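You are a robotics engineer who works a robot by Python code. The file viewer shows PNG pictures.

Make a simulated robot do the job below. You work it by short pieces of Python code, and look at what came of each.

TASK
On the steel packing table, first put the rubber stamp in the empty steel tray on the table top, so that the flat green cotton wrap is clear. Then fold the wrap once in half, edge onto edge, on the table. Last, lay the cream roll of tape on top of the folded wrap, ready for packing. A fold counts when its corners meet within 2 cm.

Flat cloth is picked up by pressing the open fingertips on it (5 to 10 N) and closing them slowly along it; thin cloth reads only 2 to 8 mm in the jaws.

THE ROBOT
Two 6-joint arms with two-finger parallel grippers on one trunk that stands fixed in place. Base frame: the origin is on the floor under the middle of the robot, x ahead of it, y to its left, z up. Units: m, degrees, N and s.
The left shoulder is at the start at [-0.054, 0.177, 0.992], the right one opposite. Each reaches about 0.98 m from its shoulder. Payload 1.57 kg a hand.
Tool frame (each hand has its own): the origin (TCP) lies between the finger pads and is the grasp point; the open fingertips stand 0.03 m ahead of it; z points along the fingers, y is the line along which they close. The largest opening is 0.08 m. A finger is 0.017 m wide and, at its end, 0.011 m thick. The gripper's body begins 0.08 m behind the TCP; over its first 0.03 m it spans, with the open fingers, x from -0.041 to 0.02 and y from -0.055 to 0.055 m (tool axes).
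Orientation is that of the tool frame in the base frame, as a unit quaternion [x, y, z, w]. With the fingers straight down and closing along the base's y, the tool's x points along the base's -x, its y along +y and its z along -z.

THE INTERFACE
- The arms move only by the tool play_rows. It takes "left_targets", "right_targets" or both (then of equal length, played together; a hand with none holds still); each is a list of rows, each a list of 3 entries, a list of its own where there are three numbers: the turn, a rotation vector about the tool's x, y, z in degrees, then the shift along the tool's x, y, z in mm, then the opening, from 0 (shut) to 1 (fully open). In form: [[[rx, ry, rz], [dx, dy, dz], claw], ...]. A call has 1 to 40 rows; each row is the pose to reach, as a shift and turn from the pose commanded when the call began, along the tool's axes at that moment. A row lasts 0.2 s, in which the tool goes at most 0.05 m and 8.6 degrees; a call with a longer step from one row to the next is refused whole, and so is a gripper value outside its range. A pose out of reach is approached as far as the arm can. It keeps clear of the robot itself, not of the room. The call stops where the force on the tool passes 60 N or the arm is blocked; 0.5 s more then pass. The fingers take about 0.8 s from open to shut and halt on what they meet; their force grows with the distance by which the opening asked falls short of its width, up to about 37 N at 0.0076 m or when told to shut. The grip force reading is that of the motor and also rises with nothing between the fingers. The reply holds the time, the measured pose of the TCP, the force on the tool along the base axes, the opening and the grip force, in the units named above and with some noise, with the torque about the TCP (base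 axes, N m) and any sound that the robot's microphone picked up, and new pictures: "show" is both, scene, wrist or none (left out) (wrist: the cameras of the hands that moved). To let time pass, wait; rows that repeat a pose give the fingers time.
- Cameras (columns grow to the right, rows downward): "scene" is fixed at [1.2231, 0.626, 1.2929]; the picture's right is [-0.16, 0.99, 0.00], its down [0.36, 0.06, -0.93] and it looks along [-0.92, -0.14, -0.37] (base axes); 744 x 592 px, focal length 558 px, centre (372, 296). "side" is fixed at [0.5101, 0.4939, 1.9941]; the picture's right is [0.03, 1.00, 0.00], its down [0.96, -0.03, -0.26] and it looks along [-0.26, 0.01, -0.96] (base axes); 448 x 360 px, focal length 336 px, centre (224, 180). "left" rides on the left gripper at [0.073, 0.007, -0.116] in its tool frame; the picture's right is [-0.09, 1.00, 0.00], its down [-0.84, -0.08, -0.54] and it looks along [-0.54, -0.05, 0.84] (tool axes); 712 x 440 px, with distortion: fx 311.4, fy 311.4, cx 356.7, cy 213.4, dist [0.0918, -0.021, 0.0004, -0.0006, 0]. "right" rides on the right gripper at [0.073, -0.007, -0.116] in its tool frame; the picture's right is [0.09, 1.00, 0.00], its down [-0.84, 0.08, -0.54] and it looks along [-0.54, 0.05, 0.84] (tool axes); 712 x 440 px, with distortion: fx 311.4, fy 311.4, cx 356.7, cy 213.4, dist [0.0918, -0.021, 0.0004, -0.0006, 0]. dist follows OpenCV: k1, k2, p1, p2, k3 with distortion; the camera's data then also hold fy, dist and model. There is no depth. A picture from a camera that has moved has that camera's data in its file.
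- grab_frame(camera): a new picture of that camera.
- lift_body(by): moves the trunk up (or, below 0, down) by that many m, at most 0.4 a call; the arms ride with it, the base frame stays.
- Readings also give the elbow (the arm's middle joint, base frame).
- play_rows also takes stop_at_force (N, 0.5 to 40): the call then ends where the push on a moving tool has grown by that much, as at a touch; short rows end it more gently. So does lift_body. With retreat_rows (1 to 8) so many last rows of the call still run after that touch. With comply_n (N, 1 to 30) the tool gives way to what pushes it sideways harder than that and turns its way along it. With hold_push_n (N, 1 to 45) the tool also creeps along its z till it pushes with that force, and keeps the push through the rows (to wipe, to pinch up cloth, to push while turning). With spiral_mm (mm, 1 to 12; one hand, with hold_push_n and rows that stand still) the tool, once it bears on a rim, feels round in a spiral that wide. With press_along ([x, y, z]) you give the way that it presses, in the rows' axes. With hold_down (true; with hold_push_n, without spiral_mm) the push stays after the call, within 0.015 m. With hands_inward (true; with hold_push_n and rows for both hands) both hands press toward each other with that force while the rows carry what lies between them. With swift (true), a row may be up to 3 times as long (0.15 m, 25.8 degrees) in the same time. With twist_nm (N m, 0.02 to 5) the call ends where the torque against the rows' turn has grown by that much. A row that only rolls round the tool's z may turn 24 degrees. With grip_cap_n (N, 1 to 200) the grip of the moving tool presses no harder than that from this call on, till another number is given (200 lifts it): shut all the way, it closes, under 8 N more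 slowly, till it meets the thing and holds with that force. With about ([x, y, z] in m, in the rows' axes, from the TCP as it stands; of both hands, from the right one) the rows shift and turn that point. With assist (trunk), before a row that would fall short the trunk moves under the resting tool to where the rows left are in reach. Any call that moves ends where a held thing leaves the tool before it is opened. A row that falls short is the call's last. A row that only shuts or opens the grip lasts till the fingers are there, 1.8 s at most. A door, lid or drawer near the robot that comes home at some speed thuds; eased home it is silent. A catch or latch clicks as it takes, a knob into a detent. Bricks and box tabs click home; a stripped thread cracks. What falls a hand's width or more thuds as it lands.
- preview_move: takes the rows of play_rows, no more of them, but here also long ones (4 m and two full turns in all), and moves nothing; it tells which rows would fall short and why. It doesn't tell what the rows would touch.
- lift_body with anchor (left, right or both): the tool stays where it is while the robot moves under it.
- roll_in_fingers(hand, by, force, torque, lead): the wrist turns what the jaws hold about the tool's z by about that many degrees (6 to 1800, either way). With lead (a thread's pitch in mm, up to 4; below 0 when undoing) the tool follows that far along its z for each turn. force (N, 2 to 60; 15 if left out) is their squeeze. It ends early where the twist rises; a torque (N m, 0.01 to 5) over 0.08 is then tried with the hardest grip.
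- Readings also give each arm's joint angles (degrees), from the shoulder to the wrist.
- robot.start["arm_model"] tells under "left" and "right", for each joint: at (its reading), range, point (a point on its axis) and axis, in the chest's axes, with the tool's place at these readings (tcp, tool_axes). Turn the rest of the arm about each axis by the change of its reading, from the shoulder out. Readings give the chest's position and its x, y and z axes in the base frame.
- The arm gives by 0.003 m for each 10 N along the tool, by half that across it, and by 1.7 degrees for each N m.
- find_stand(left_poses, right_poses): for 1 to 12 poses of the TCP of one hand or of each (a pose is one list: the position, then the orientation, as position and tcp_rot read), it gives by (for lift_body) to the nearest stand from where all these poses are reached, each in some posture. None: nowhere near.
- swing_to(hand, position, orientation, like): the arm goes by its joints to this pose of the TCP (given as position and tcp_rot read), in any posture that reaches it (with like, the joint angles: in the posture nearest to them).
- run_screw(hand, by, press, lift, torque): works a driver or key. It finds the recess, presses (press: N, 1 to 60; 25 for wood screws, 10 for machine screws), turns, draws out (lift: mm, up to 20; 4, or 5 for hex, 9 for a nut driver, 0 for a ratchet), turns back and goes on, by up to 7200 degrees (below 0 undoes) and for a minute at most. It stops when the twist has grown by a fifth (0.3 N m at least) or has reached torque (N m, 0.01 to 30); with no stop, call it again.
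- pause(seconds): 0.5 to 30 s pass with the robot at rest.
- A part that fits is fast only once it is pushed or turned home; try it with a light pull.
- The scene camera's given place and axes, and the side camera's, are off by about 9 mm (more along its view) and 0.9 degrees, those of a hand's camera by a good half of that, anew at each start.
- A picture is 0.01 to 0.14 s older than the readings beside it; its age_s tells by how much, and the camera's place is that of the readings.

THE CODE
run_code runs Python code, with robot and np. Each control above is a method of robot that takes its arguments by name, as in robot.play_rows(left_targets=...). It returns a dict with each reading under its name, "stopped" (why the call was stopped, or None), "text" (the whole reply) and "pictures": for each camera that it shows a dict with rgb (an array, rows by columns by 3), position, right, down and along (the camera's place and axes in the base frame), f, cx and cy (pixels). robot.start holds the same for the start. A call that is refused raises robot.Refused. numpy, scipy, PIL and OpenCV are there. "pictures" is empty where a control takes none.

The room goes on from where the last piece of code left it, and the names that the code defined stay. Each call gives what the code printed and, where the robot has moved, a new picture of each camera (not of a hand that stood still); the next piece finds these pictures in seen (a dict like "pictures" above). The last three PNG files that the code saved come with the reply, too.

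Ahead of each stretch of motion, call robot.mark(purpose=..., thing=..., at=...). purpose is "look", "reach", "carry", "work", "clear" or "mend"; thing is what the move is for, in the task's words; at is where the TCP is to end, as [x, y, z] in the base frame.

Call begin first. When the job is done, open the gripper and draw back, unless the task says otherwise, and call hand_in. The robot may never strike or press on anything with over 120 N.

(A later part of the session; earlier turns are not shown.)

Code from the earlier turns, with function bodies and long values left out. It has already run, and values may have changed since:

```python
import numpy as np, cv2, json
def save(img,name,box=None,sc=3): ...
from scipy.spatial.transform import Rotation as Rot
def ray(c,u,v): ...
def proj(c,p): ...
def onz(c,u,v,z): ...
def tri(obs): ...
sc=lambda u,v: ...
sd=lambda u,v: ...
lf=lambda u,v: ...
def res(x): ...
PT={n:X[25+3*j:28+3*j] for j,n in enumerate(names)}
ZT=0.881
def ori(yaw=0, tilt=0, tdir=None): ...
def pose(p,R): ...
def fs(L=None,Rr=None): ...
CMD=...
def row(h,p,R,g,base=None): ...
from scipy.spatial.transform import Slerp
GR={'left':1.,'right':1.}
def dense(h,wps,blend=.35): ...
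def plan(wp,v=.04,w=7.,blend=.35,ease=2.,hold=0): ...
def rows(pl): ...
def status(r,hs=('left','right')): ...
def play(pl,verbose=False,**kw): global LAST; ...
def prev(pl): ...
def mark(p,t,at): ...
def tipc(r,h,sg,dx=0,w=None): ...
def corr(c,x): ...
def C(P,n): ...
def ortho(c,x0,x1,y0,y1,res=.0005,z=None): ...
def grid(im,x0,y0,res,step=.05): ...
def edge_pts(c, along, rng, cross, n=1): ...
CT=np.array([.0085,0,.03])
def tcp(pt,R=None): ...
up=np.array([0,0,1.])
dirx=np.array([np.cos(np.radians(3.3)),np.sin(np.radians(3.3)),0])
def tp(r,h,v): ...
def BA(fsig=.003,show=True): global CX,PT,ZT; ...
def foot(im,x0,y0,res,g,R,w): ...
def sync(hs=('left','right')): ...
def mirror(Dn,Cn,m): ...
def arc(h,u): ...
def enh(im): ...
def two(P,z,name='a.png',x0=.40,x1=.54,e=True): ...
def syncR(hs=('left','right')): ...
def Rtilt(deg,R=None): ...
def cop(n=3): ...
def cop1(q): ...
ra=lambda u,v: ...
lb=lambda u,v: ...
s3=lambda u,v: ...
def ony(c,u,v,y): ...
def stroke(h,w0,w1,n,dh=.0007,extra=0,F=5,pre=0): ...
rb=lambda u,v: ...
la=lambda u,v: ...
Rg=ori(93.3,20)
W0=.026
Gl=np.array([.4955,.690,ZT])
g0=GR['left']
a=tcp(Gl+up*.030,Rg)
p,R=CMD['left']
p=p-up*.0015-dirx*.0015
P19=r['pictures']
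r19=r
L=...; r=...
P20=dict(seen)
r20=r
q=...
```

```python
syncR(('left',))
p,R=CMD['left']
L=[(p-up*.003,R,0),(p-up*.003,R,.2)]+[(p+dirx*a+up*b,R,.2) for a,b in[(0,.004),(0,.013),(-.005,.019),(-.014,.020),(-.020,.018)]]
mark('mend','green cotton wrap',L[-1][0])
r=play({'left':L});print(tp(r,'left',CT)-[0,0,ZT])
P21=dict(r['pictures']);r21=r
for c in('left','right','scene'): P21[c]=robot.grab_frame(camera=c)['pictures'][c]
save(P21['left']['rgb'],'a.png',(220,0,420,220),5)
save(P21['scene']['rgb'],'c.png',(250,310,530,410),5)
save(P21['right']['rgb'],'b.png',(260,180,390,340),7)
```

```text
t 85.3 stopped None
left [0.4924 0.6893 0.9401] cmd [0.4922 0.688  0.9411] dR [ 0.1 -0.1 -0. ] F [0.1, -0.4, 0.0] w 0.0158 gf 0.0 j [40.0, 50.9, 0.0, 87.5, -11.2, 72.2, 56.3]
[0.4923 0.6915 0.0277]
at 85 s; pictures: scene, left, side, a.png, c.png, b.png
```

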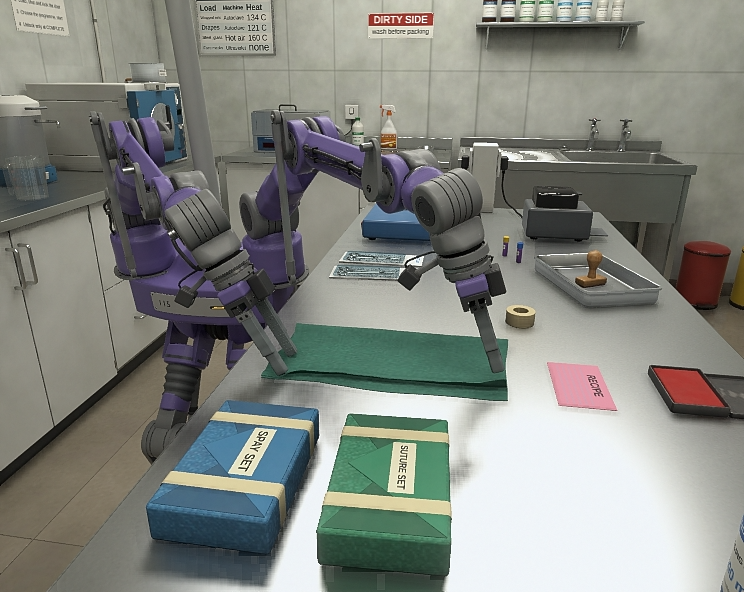

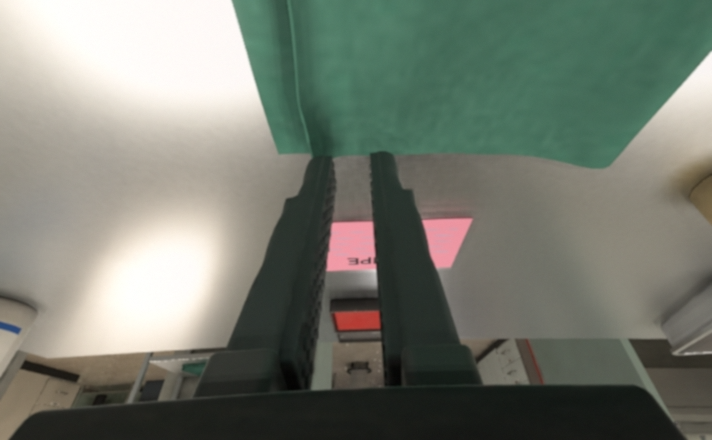

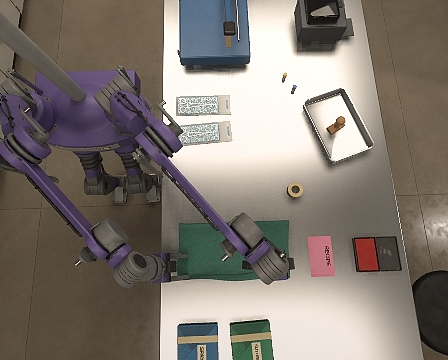

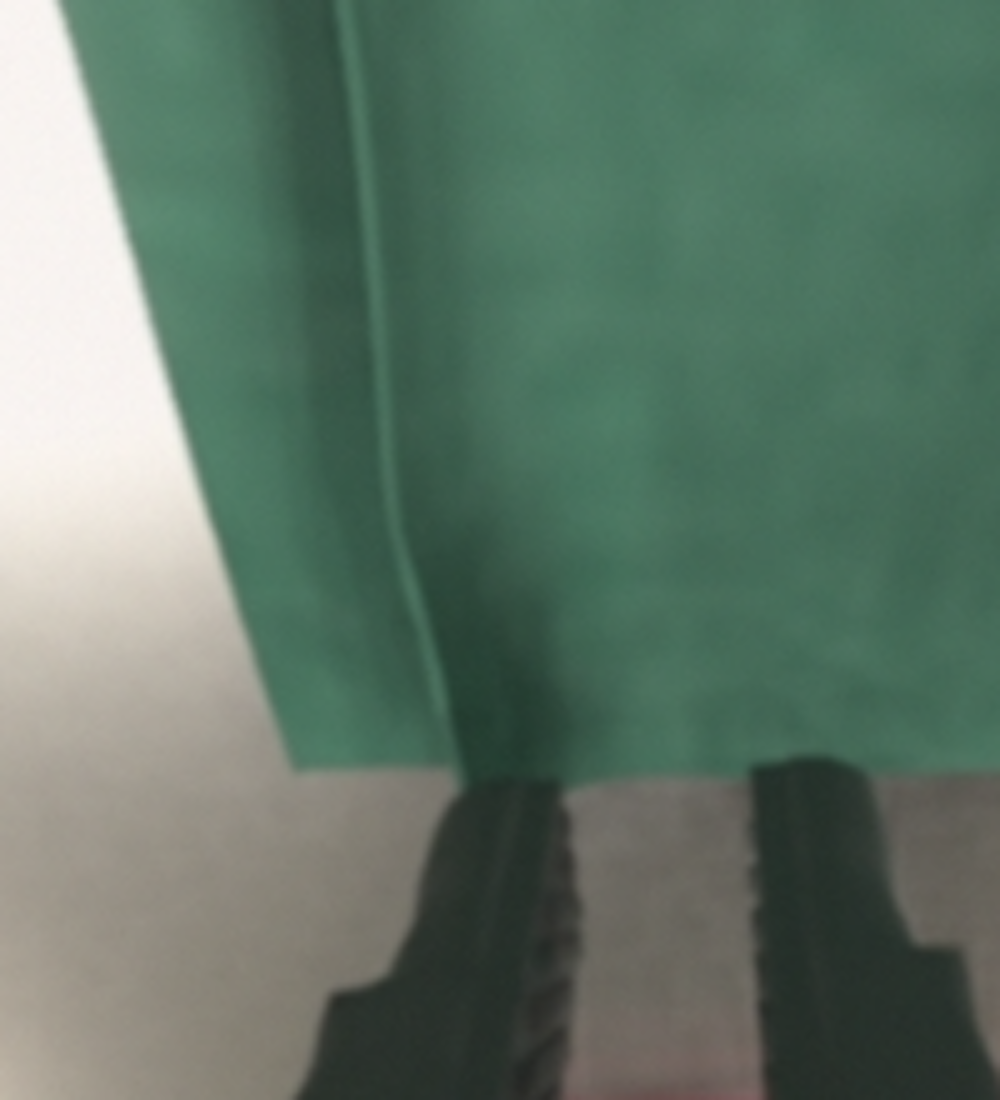

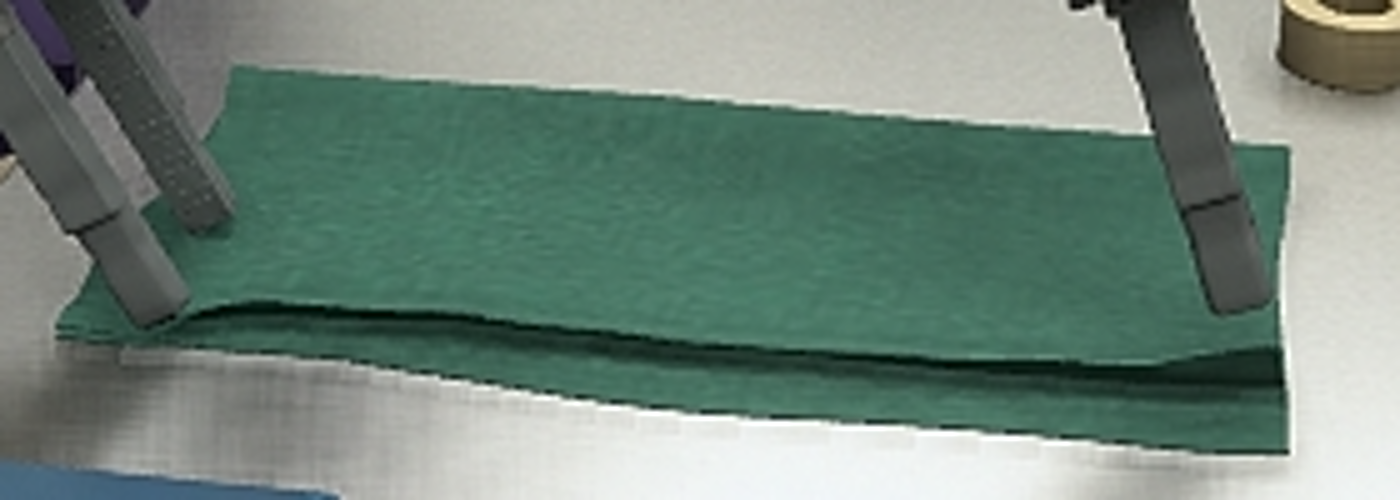

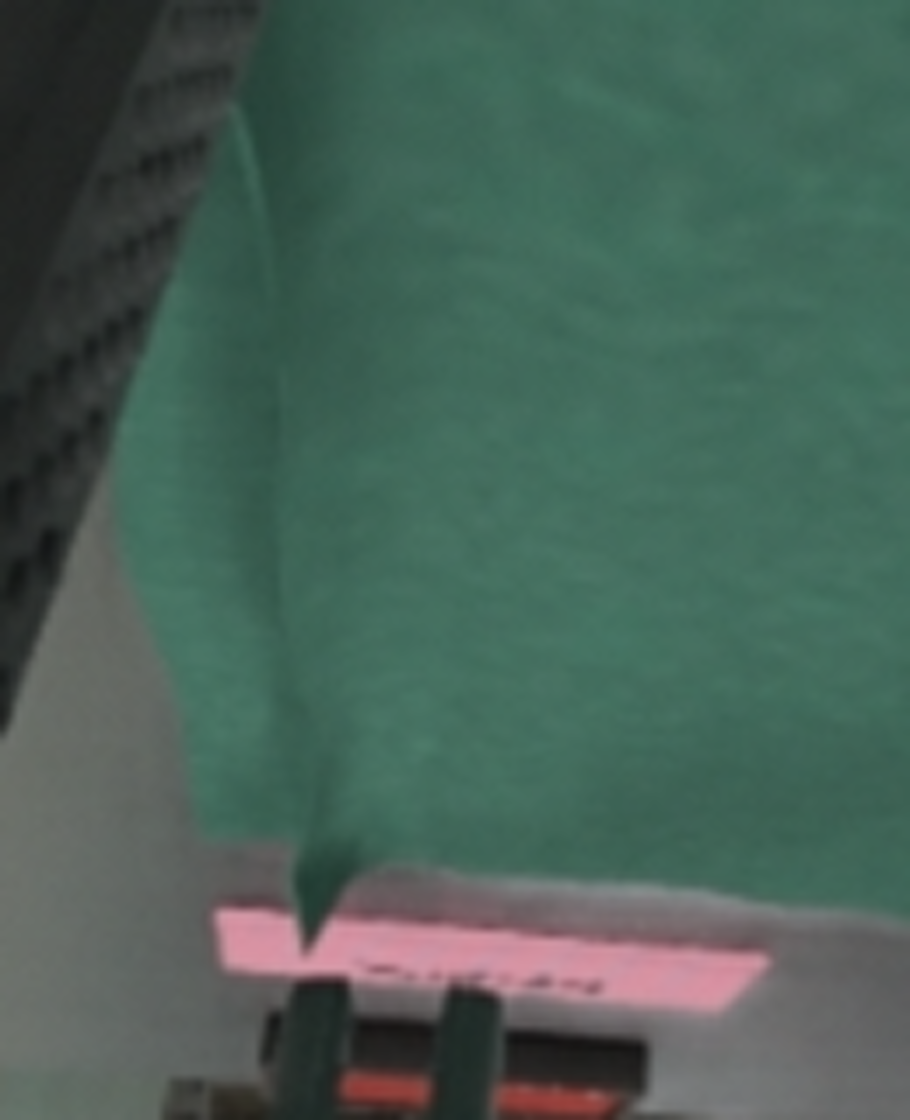

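```python
syncR(('left',))
W0=.005;R4=Rtilt(np.degrees(.0005/(W0+.012)),ori(91.5,20))
Gl=np.array([.4915,.697,ZT])
p,R=CMD['left']
mark('mend','green cotton wrap',tcp(Gl+up*.001,R4))
L=[(tcp(Gl+up*z,R4),R4,W0/.08) for z in(.024,.017,.011,.007,.007)]
r=play({'left':L},show='none');print(tp(r,'left',CT)-[0,0,ZT])
syncR(('left',))
r=stroke('left',.005,.029,6,dh=.0005,pre=5)
P22=dict(r['pictures']);r22=r
for c in('left','right','scene'): P22[c]=robot.grab_frame(camera=c)['pictures'][c]
save(P22['left']['rgb'],'a.png',(240,40,440,220),6)
save(P22['scene']['rgb'],'c.png',(390,330,530,410),9)
```

```text
t 86.5 stopped None
left [0.49   0.6945 0.9194] cmd [0.4906 0.6947 0.9194] dR [-0.   0.1  0.1] F [-0.1, 0.3, -0.4] w 0.005 gf 0.0 j [40.5, 50.2, 0.0, 92.0, -10.0, 70.3, 54.5]
[0.4908 0.6968 0.007 ]
t 89.1 stopped None
left [0.5016 0.6951 0.9134] cmd [0.5016 0.6951 0.9134] dR [0. 0. 0.] F [-1.0, 0.0, 3.4] w 0.0291 gf 0.0 j [39.7, 53.3, 0.0, 90.1, -10.8, 71.1, 55.2]
left F [-1.   0.   3.4] T [0.03 0.05 0.02] cop mm -5.4 slope 0.0147 tip [0.502  0.6974 0.8823]
right F [-0.9  0.9  6. ] T [ 0.07 -0.02 -0.01] cop mm 8.2 slope 0.0068 tip [0.4869 0.379  0.8818]
at 89 s; pictures: scene, left, side, a.png, c.png
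```

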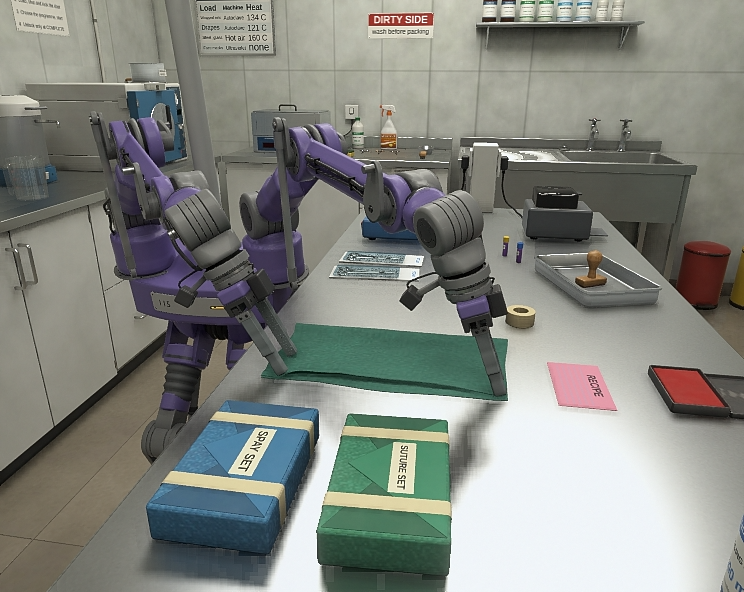

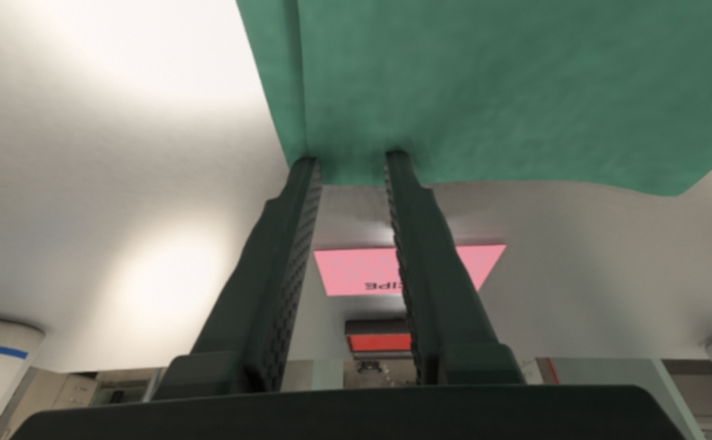

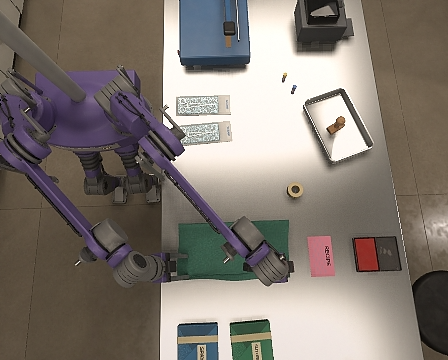

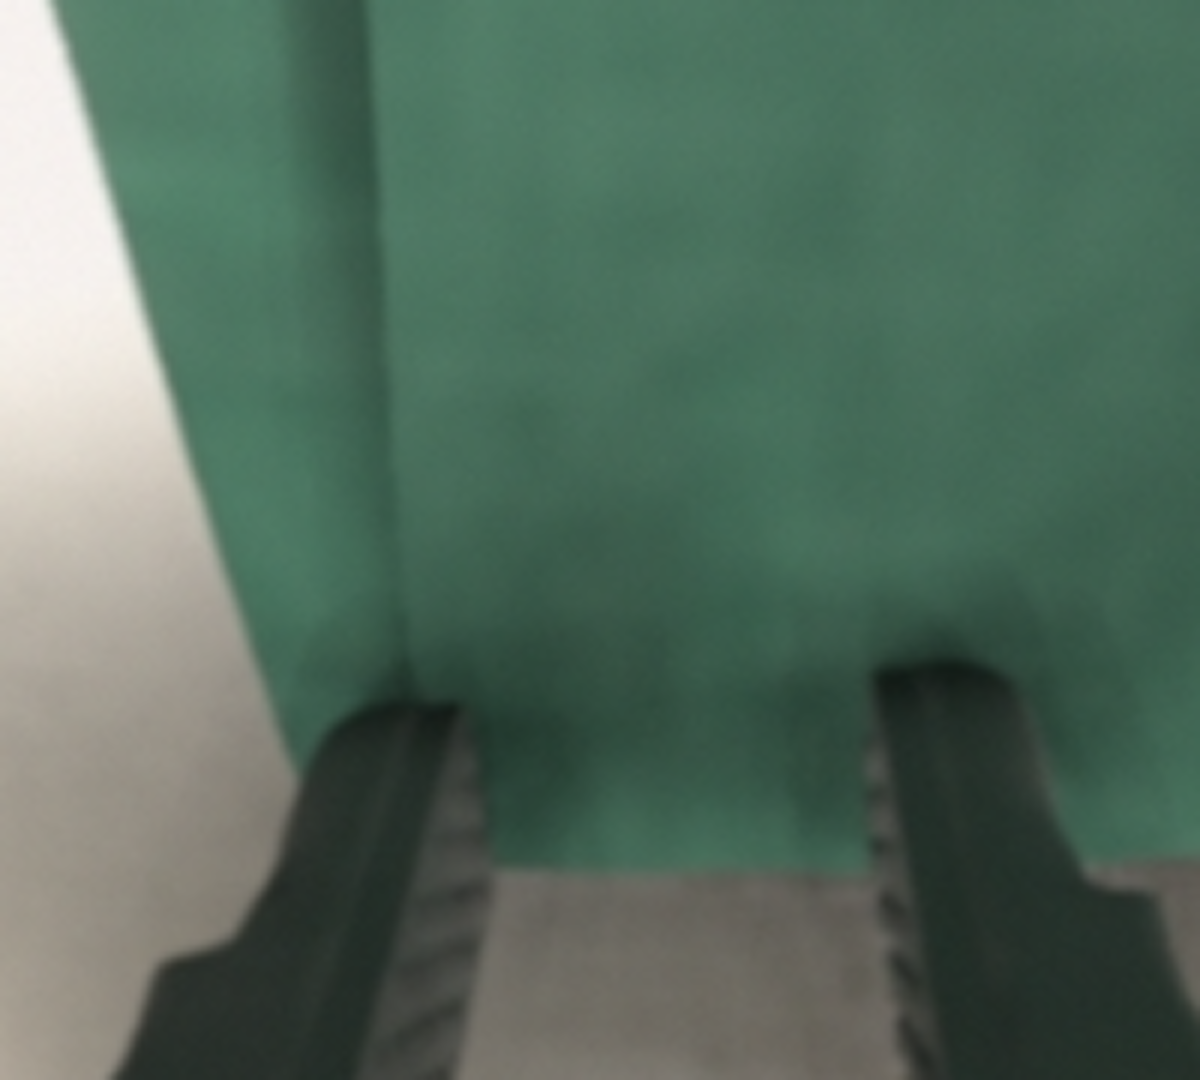

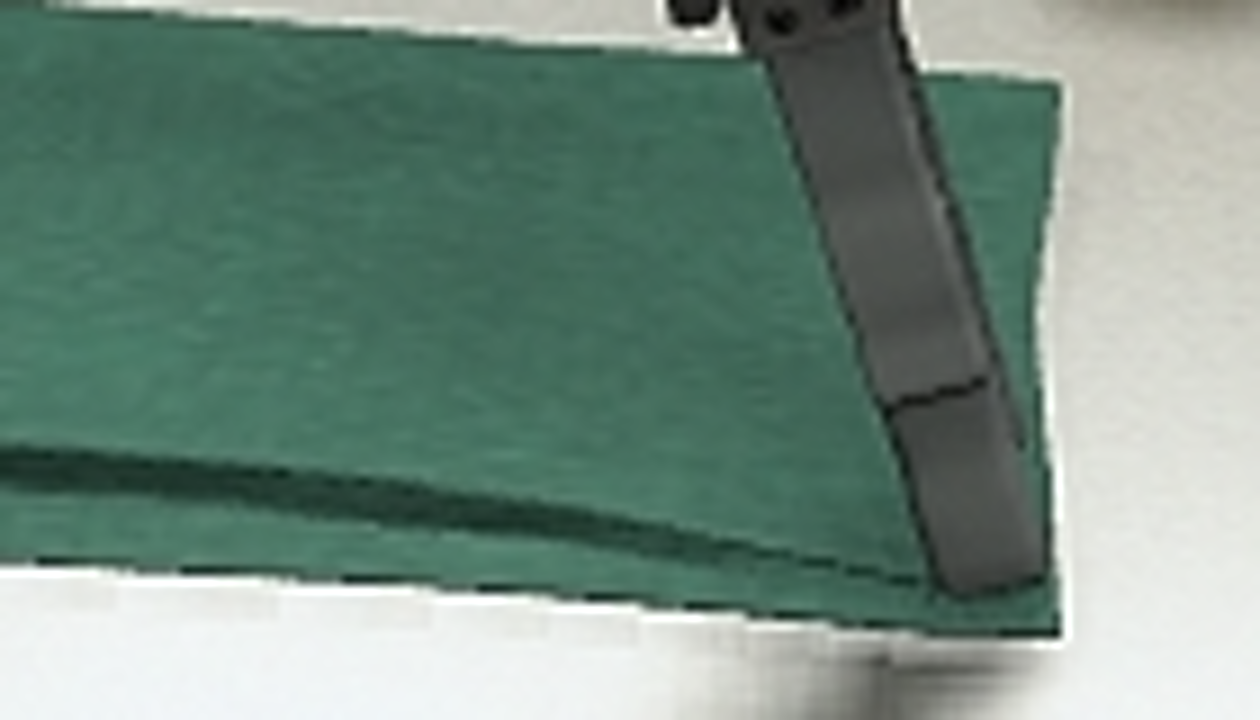

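```python
def arch(h,ws,dh=0.,F=7,pre=2):
    p,R=CMD[h];sl=np.degrees(np.arcsin(R.apply([0,-1,0])[2]));w0=ws[0]
    R2=Rtilt(np.degrees(dh/(w0+.007))-sl,R)
    L=[(p,R2,GR[h])]*pre+[(p+dirx*(w-w0)/2,R2,w/.08) for w in ws[1:]]
    r=play({h:L},hold_push_n=F,press_along=R.inv().apply([0,0,-1]).tolist());cop1(r);return r
r=arch('left',[.029,.0253,.0216,.018],dh=0.0001)
P23=dict(r['pictures']);r23=r
for c in('left','right','scene'): P23[c]=robot.grab_frame(camera=c)['pictures'][c]
save(P23['left']['rgb'],'a.png',(240,40,440,220),6)
save(P23['scene']['rgb'],'c.png',(390,330,530,410),9)
save(P23['right']['rgb'],'b.png',(260,220,390,340),7)
```

```text
t 90.5 stopped None
left [0.4988 0.6927 0.9129] cmd [0.4988 0.6927 0.9129] dR [0. 0. 0.] F [1.1, 0.7, 8.7] w 0.0167 gf 1.0 j [39.8, 52.7, 0.0, 90.9, -11.3, 71.4, 55.0]
left F [1.1 0.7 8.7] T [ 0.   -0.12  0.03] cop mm 9.8 slope 0.0026 tip [0.4988 0.6951 0.8818]
right F [0.8 1.3 5.9] T [0.08 0.01 0.01] cop mm -5.4 slope 0.0068 tip [0.4868 0.3773 0.8814]
at 91 s; pictures: scene, left, side, a.png, c.png, b.png
```

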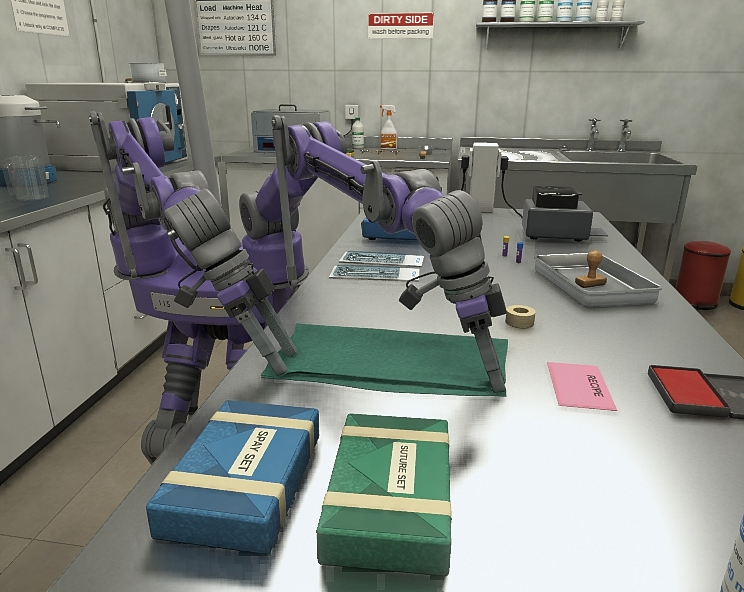

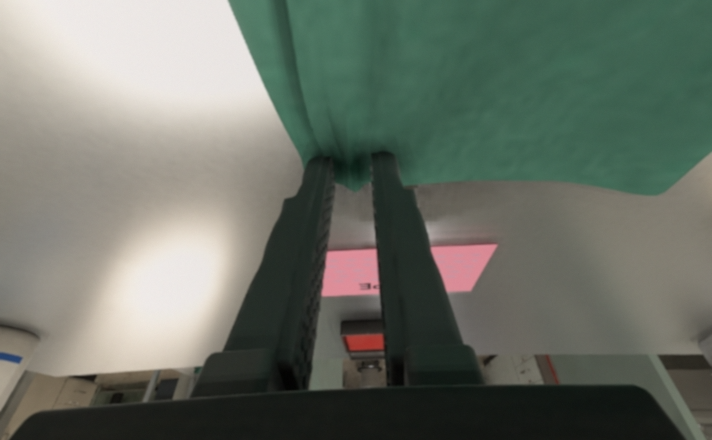

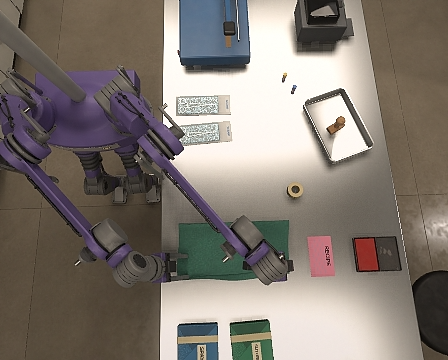

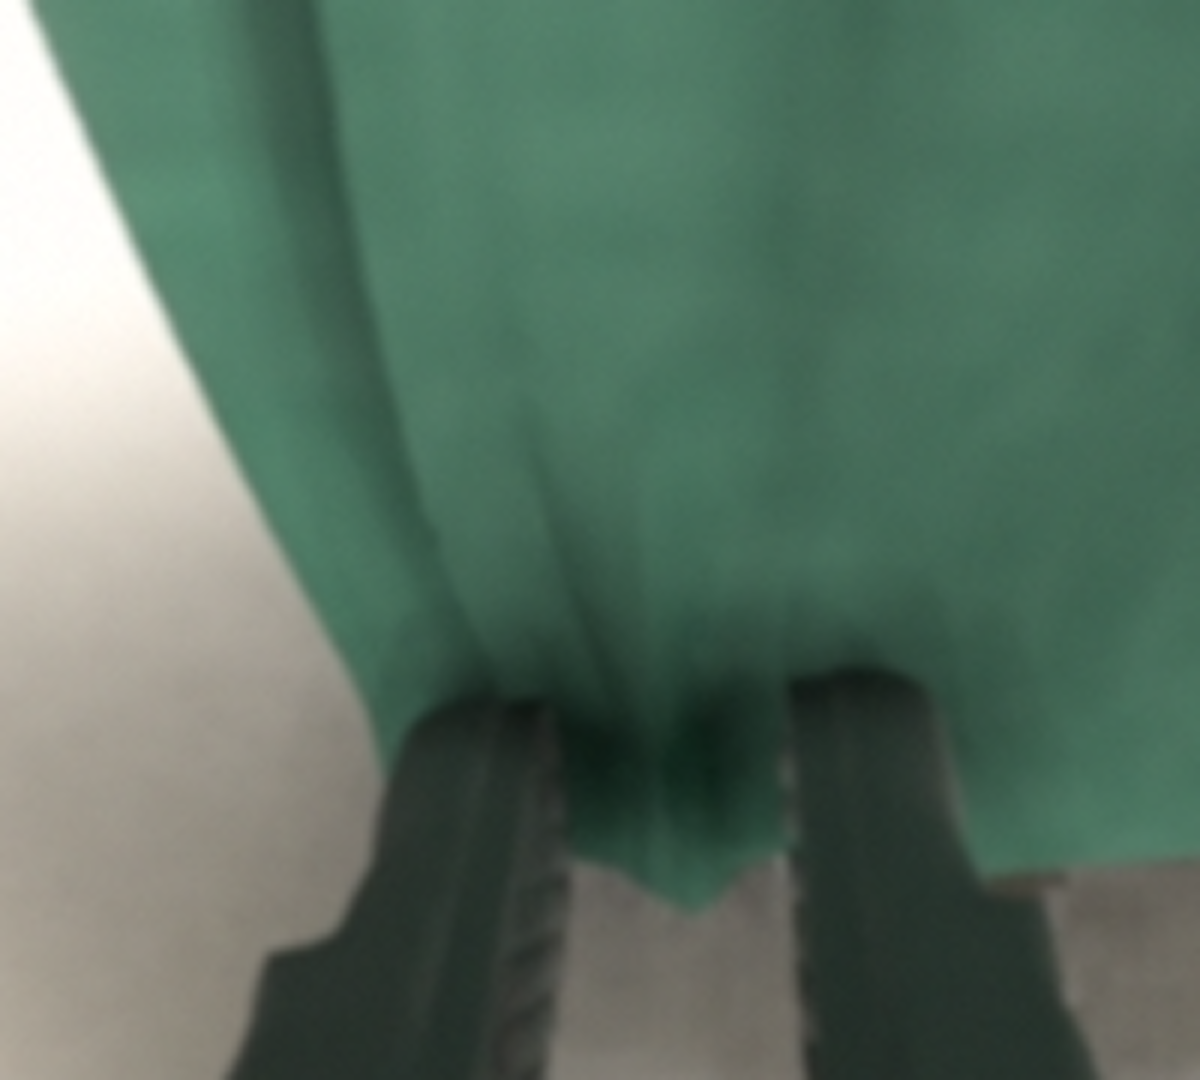

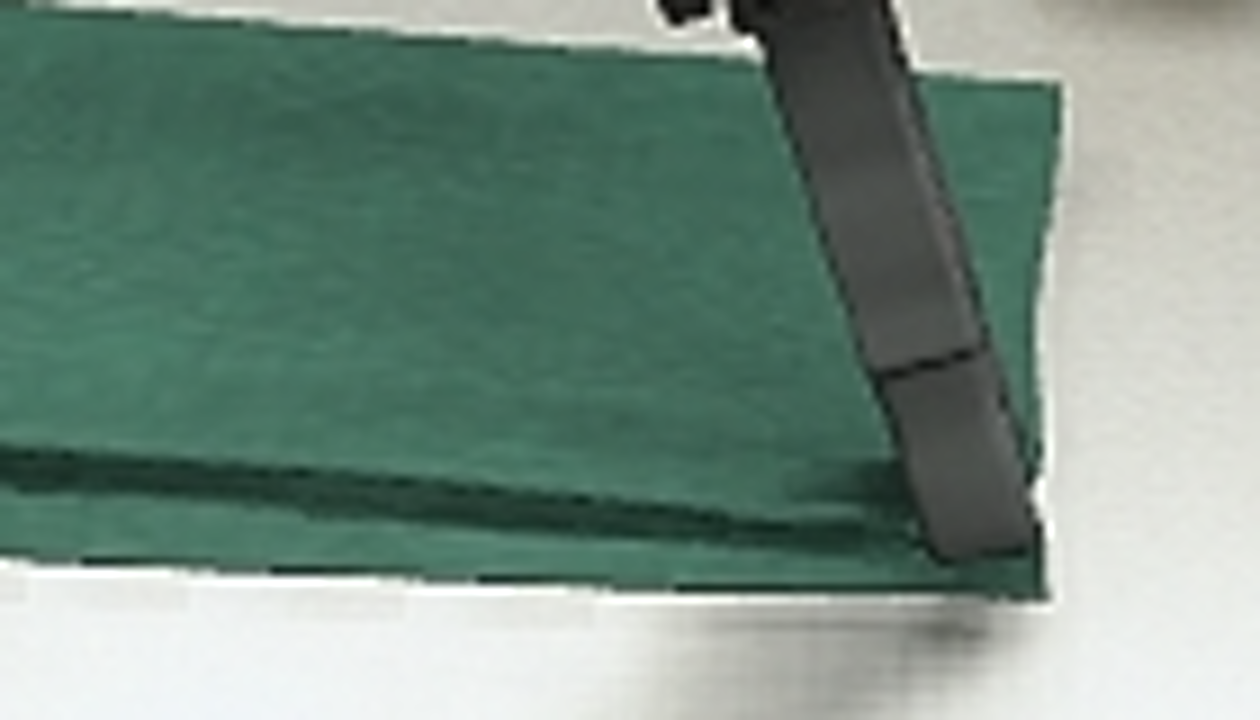

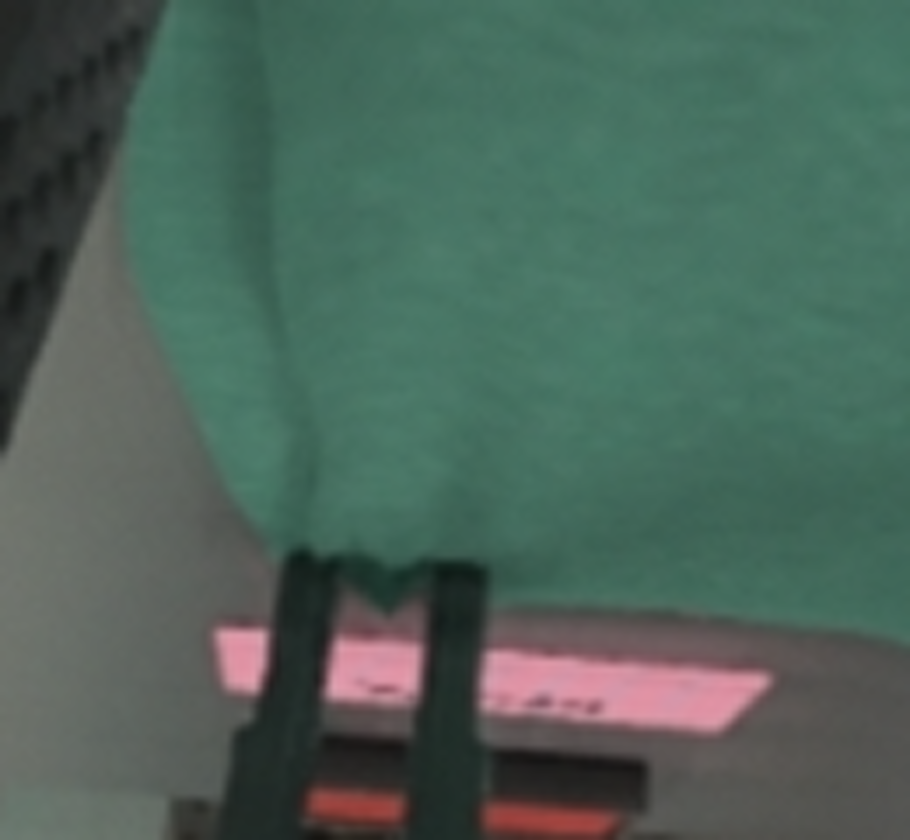

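```python
r=arch('left',[.0167,.021,.025,.029],dh=0.0001,pre=0,F=6)
P24=r['pictures']
syncR(('left',));p,R=CMD['left']
mark('clear','green cotton wrap',p+up*.035)
r=play(plan({'left':[(p+up*.038-dirx*.012,R,.6)]},v=.014,ease=1,) if False else {'left':[(p+up*a-dirx*b,R,g) for a,b,g in[(.006,0,.3625),(.016,0,.3625),(.027,.002,.45),(.035,.005,.55),(.038,.007,.6)]]})
P25=dict(r['pictures']);r25=r
for c in('left','right','scene'): P25[c]=robot.grab_frame(camera=c)['pictures'][c]
save(P25['left']['rgb'],'a.png',(220,20,420,200),6)
save(P25['scene']['rgb'],'c.png',(390,330,530,410),9)
save(P25['right']['rgb'],'b.png',(260,220,390,340),7)
```

```text
t 91.5 stopped None
left [0.5027 0.6937 0.9125] cmd [0.5027 0.6937 0.9125] dR [0. 0. 0.] F [-0.9, 0.0, 5.2] w 0.0293 gf 0.1 j [39.6, 53.9, 0.0, 89.6, -11.1, 71.4, 55.1]
left F [-0.9  0.   5.2] T [ 0.01 -0.01  0.01] cop mm 7.2 slope 0.0056 tip [0.5028 0.696  0.8814]
right F [-0.4  0.   5.3] T [ 0.08 -0.01 -0.03] cop mm 5.0 slope 0.0068 tip [0.4869 0.3774 0.8814]
t 93.0 stopped None
left [0.4969 0.6952 0.9481] cmd [0.4957 0.6933 0.9505] dR [ 0.1  0.1 -0.1] F [-0.2, -0.4, 0.1] w 0.0486 gf 0.0 j [40.3, 52.0, 0.0, 85.2, -10.7, 71.3, 54.4]
at 93 s; pictures: scene, left, side, a.png, c.png, b.png
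```

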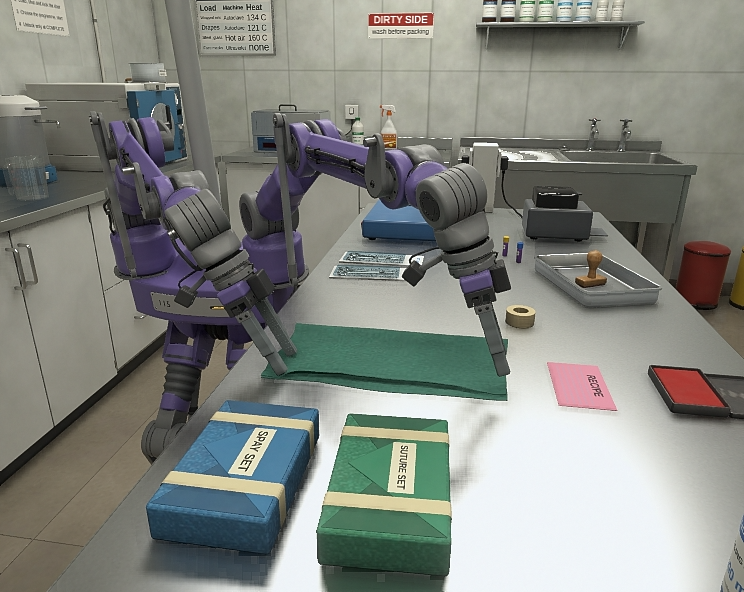

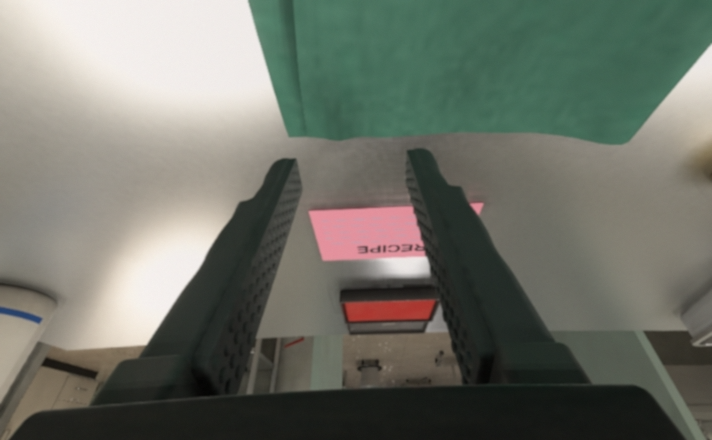

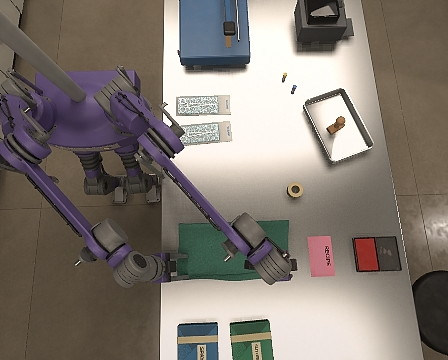

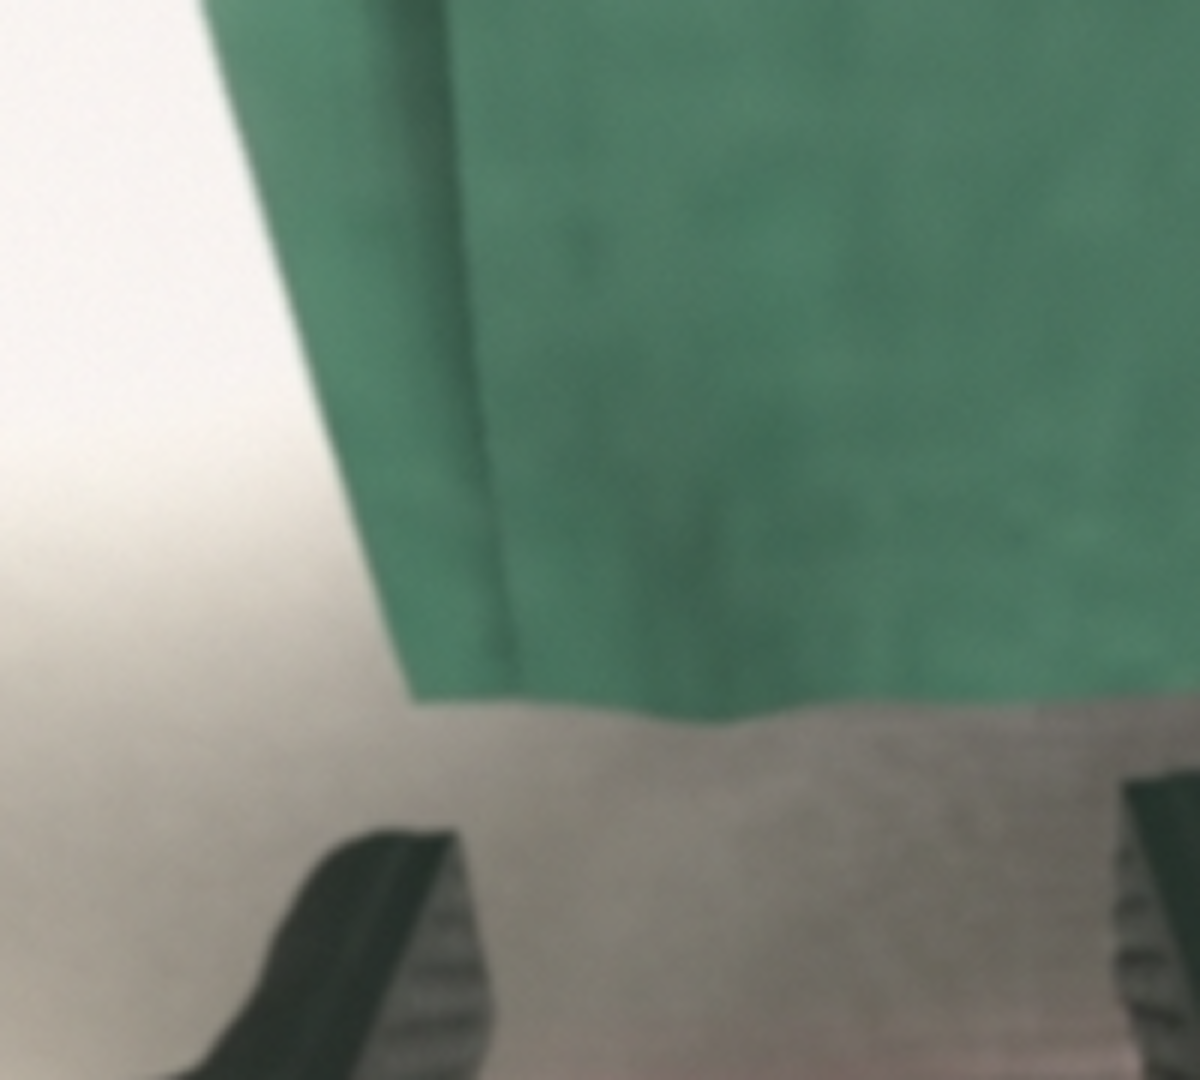

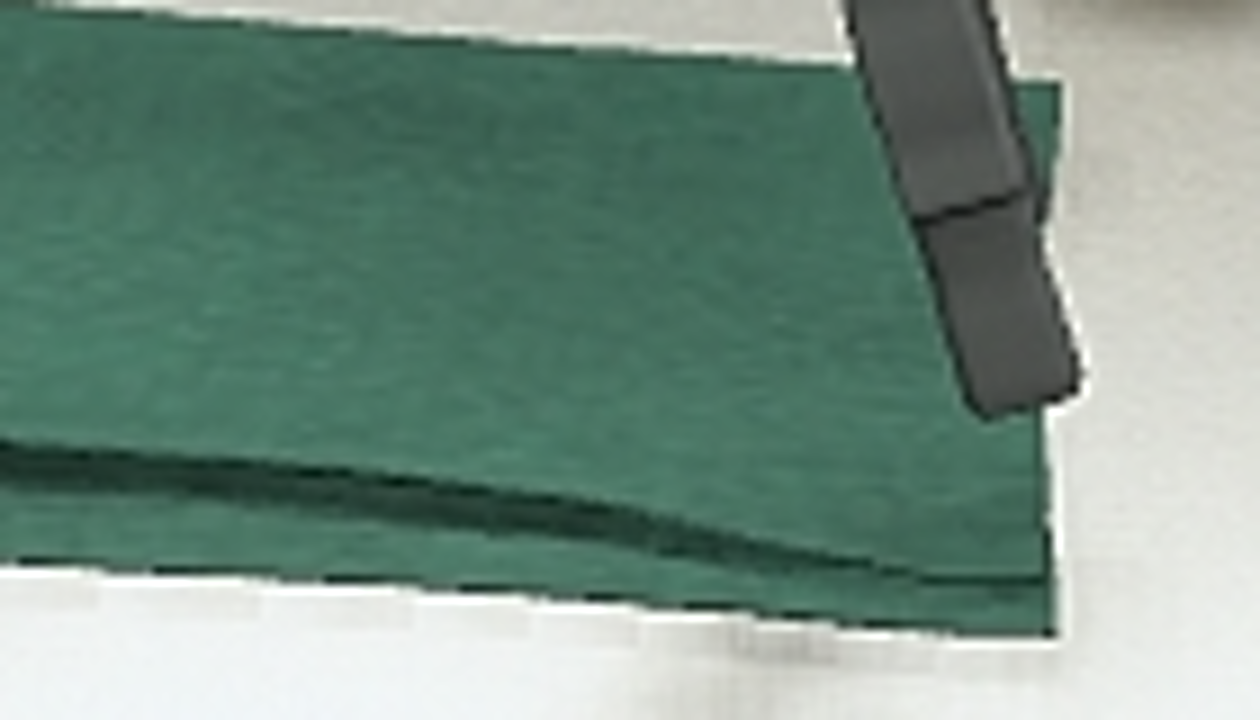

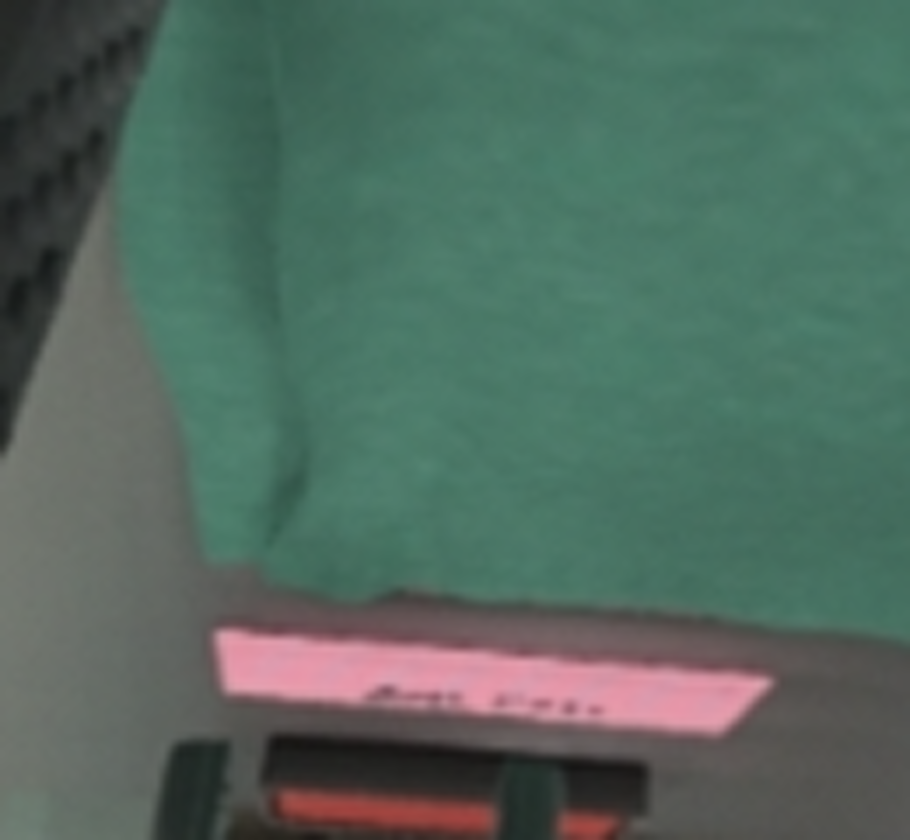

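```python
cl,cr,cs=C(P25,'left'),C(P25,'right'),C(P25,'scene')
lo=tri([(cl,(220+413/6,20+702/6)),(cs,(390+1058/9,330+637/9))])[0];hi=tri([(cl,(220+524/6,20+698/6)),(cs,(390+1050/9,330+575/9))])[0]
print(lo,hi,np.linalg.norm(lo-hi))
syncR(('right',));p,R=CMD['right']
mark('clear','green cotton wrap',p+up*.03)
r=play({'right':[(p+up*a,R,GR['right']) for a in(.006,.016,.026,.030)]})
P26=dict(r['pictures']);r26=r
for c in('left','right','scene'): P26[c]=robot.grab_frame(camera=c)['pictures'][c]
save(P26['right']['rgb'],'a.png',(250,20,420,300),5)
save(P26['scene']['rgb'],'c.png',(250,310,530,410),5)
```

```text
[0.5344 0.7129 0.8818] [0.5231 0.7114 0.8853] 0.01186186305282598
t 94.2 stopped None
right [0.491  0.3719 0.9394] cmd [0.4872 0.3706 0.9418] dR [ 0.2  0.1 -0.1] F [-0.4, -0.6, 0.8] w 0.0525 gf 0.1 j [-40.3, 52.1, 0.0, 88.6, 18.6, 67.4, -59.1]
at 94 s; pictures: scene, right, side, a.png, c.png
```

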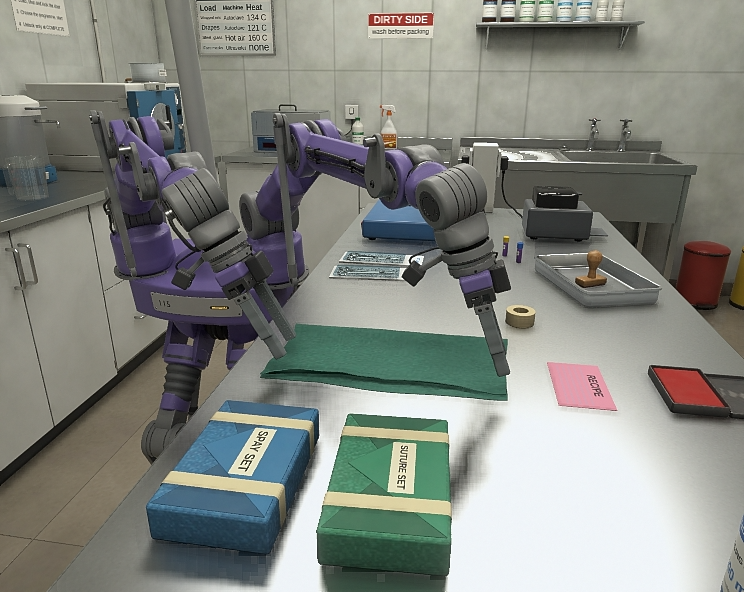

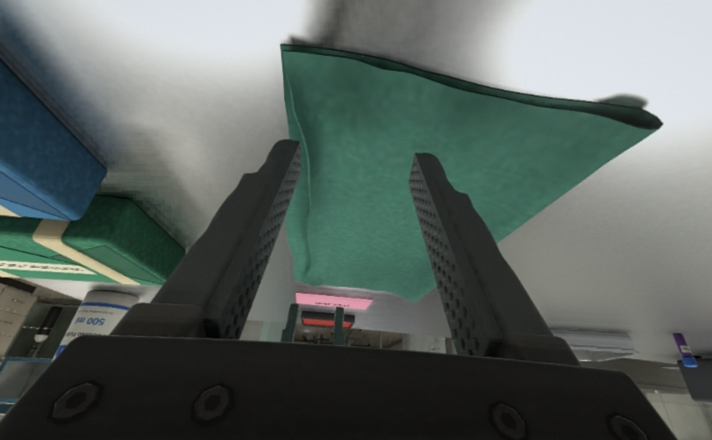

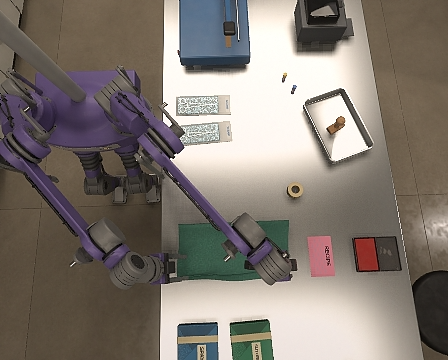

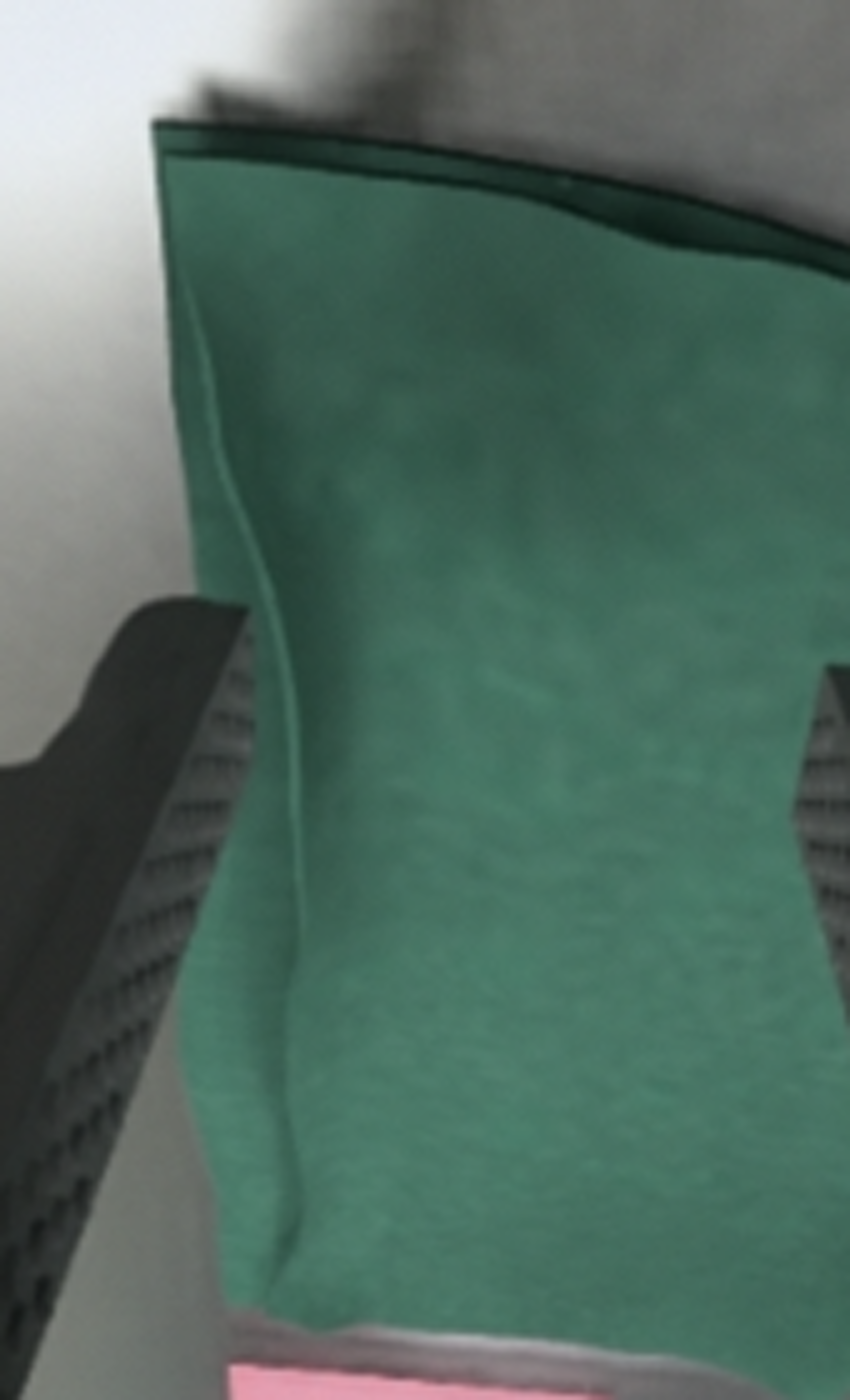

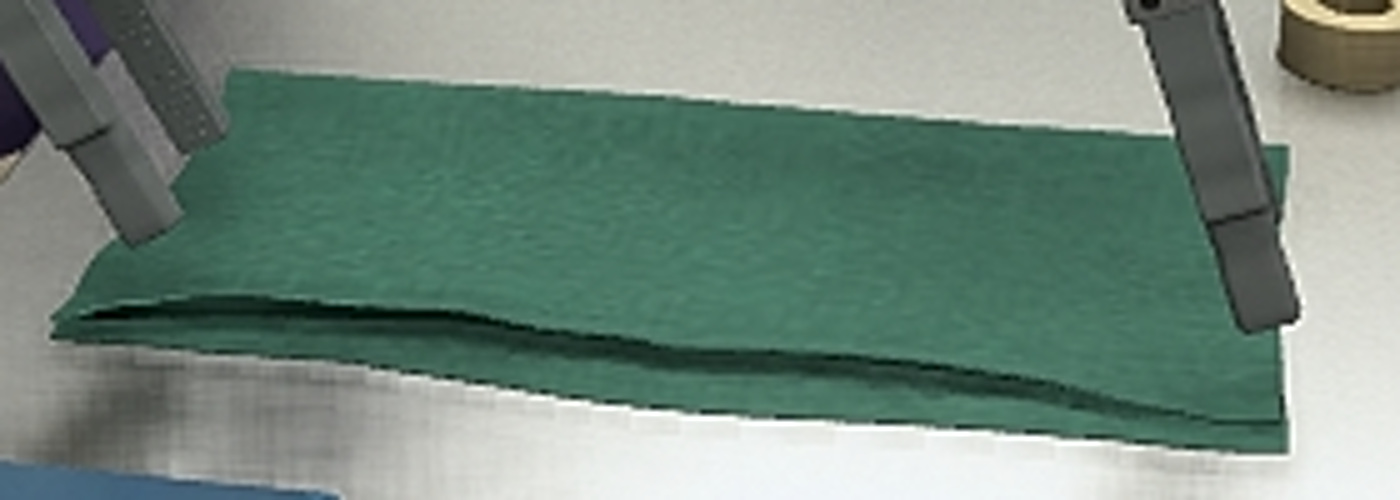

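```python
cl,cr,cs=C(P26,'left'),C(P26,'right'),C(P26,'scene')
lo=tri([(cr,(250+152/5,20+123/5)),(cs,s3(49,338))]);hi=tri([(cr,(250+165/5,20+155/5)),(cs,s3(52,318))])
print(lo,hi,np.linalg.norm(lo[0]-hi[0]))
save(grid(ortho(C(P26,'side'),.18,.58,.30,.82,.0005,ZT+.002),.18,.30,.0005),'a.png',sc=1)
save(grid(ortho(cs,.18,.58,.30,.82,.0005,ZT+.002),.18,.30,.0005),'b.png',sc=1)
save(grid(ortho(cs,.21,.29,.71,.79,.0001,PT['tape'][2]),.21,.71,.0001,.01),'c.png',sc=1)
```

```text
(array([0.5295, 0.3556, 0.8816]), [array([-1.2, -2.4]), array([ 0.5, -0.3])]) (array([0.5272, 0.3554, 0.8866]), [array([-0.2, -0.4]), array([ 0.1, -0.1])]) 0.005456432288222664
Traceback (most recent call last):
  File "code56", line 5, in <module>
    save(grid(ortho(C(P26,'side'),.18,.58,.30,.82,.0005,ZT+.002),.18,.30,.0005),'a.png',sc=1)
                    ~^^^^^^^^^^^^
  File "code12", line 3, in C
    def C(P,n): return corr(P[n],CX[n])
                            ~^^^
KeyError: 'side'
at 94 s; pictures: none, as the robot has not moved
```

```python
P26['side']=robot.grab_frame(camera='side')['pictures']['side']
save(grid(ortho(C(P26,'side'),.18,.58,.30,.82,.0005,ZT+.002),.18,.30,.0005),'a.png',sc=1)
save(grid(ortho(cs,.18,.58,.30,.82,.0005,ZT+.002),.18,.30,.0005),'b.png',sc=1)
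save(grid(ortho(cs,.21,.29,.71,.79,.0001,PT['tape'][2]),.21,.71,.0001,.01),'c.png',sc=1)
```

```text
at 94 s; pictures: a.png, b.png, c.png
```

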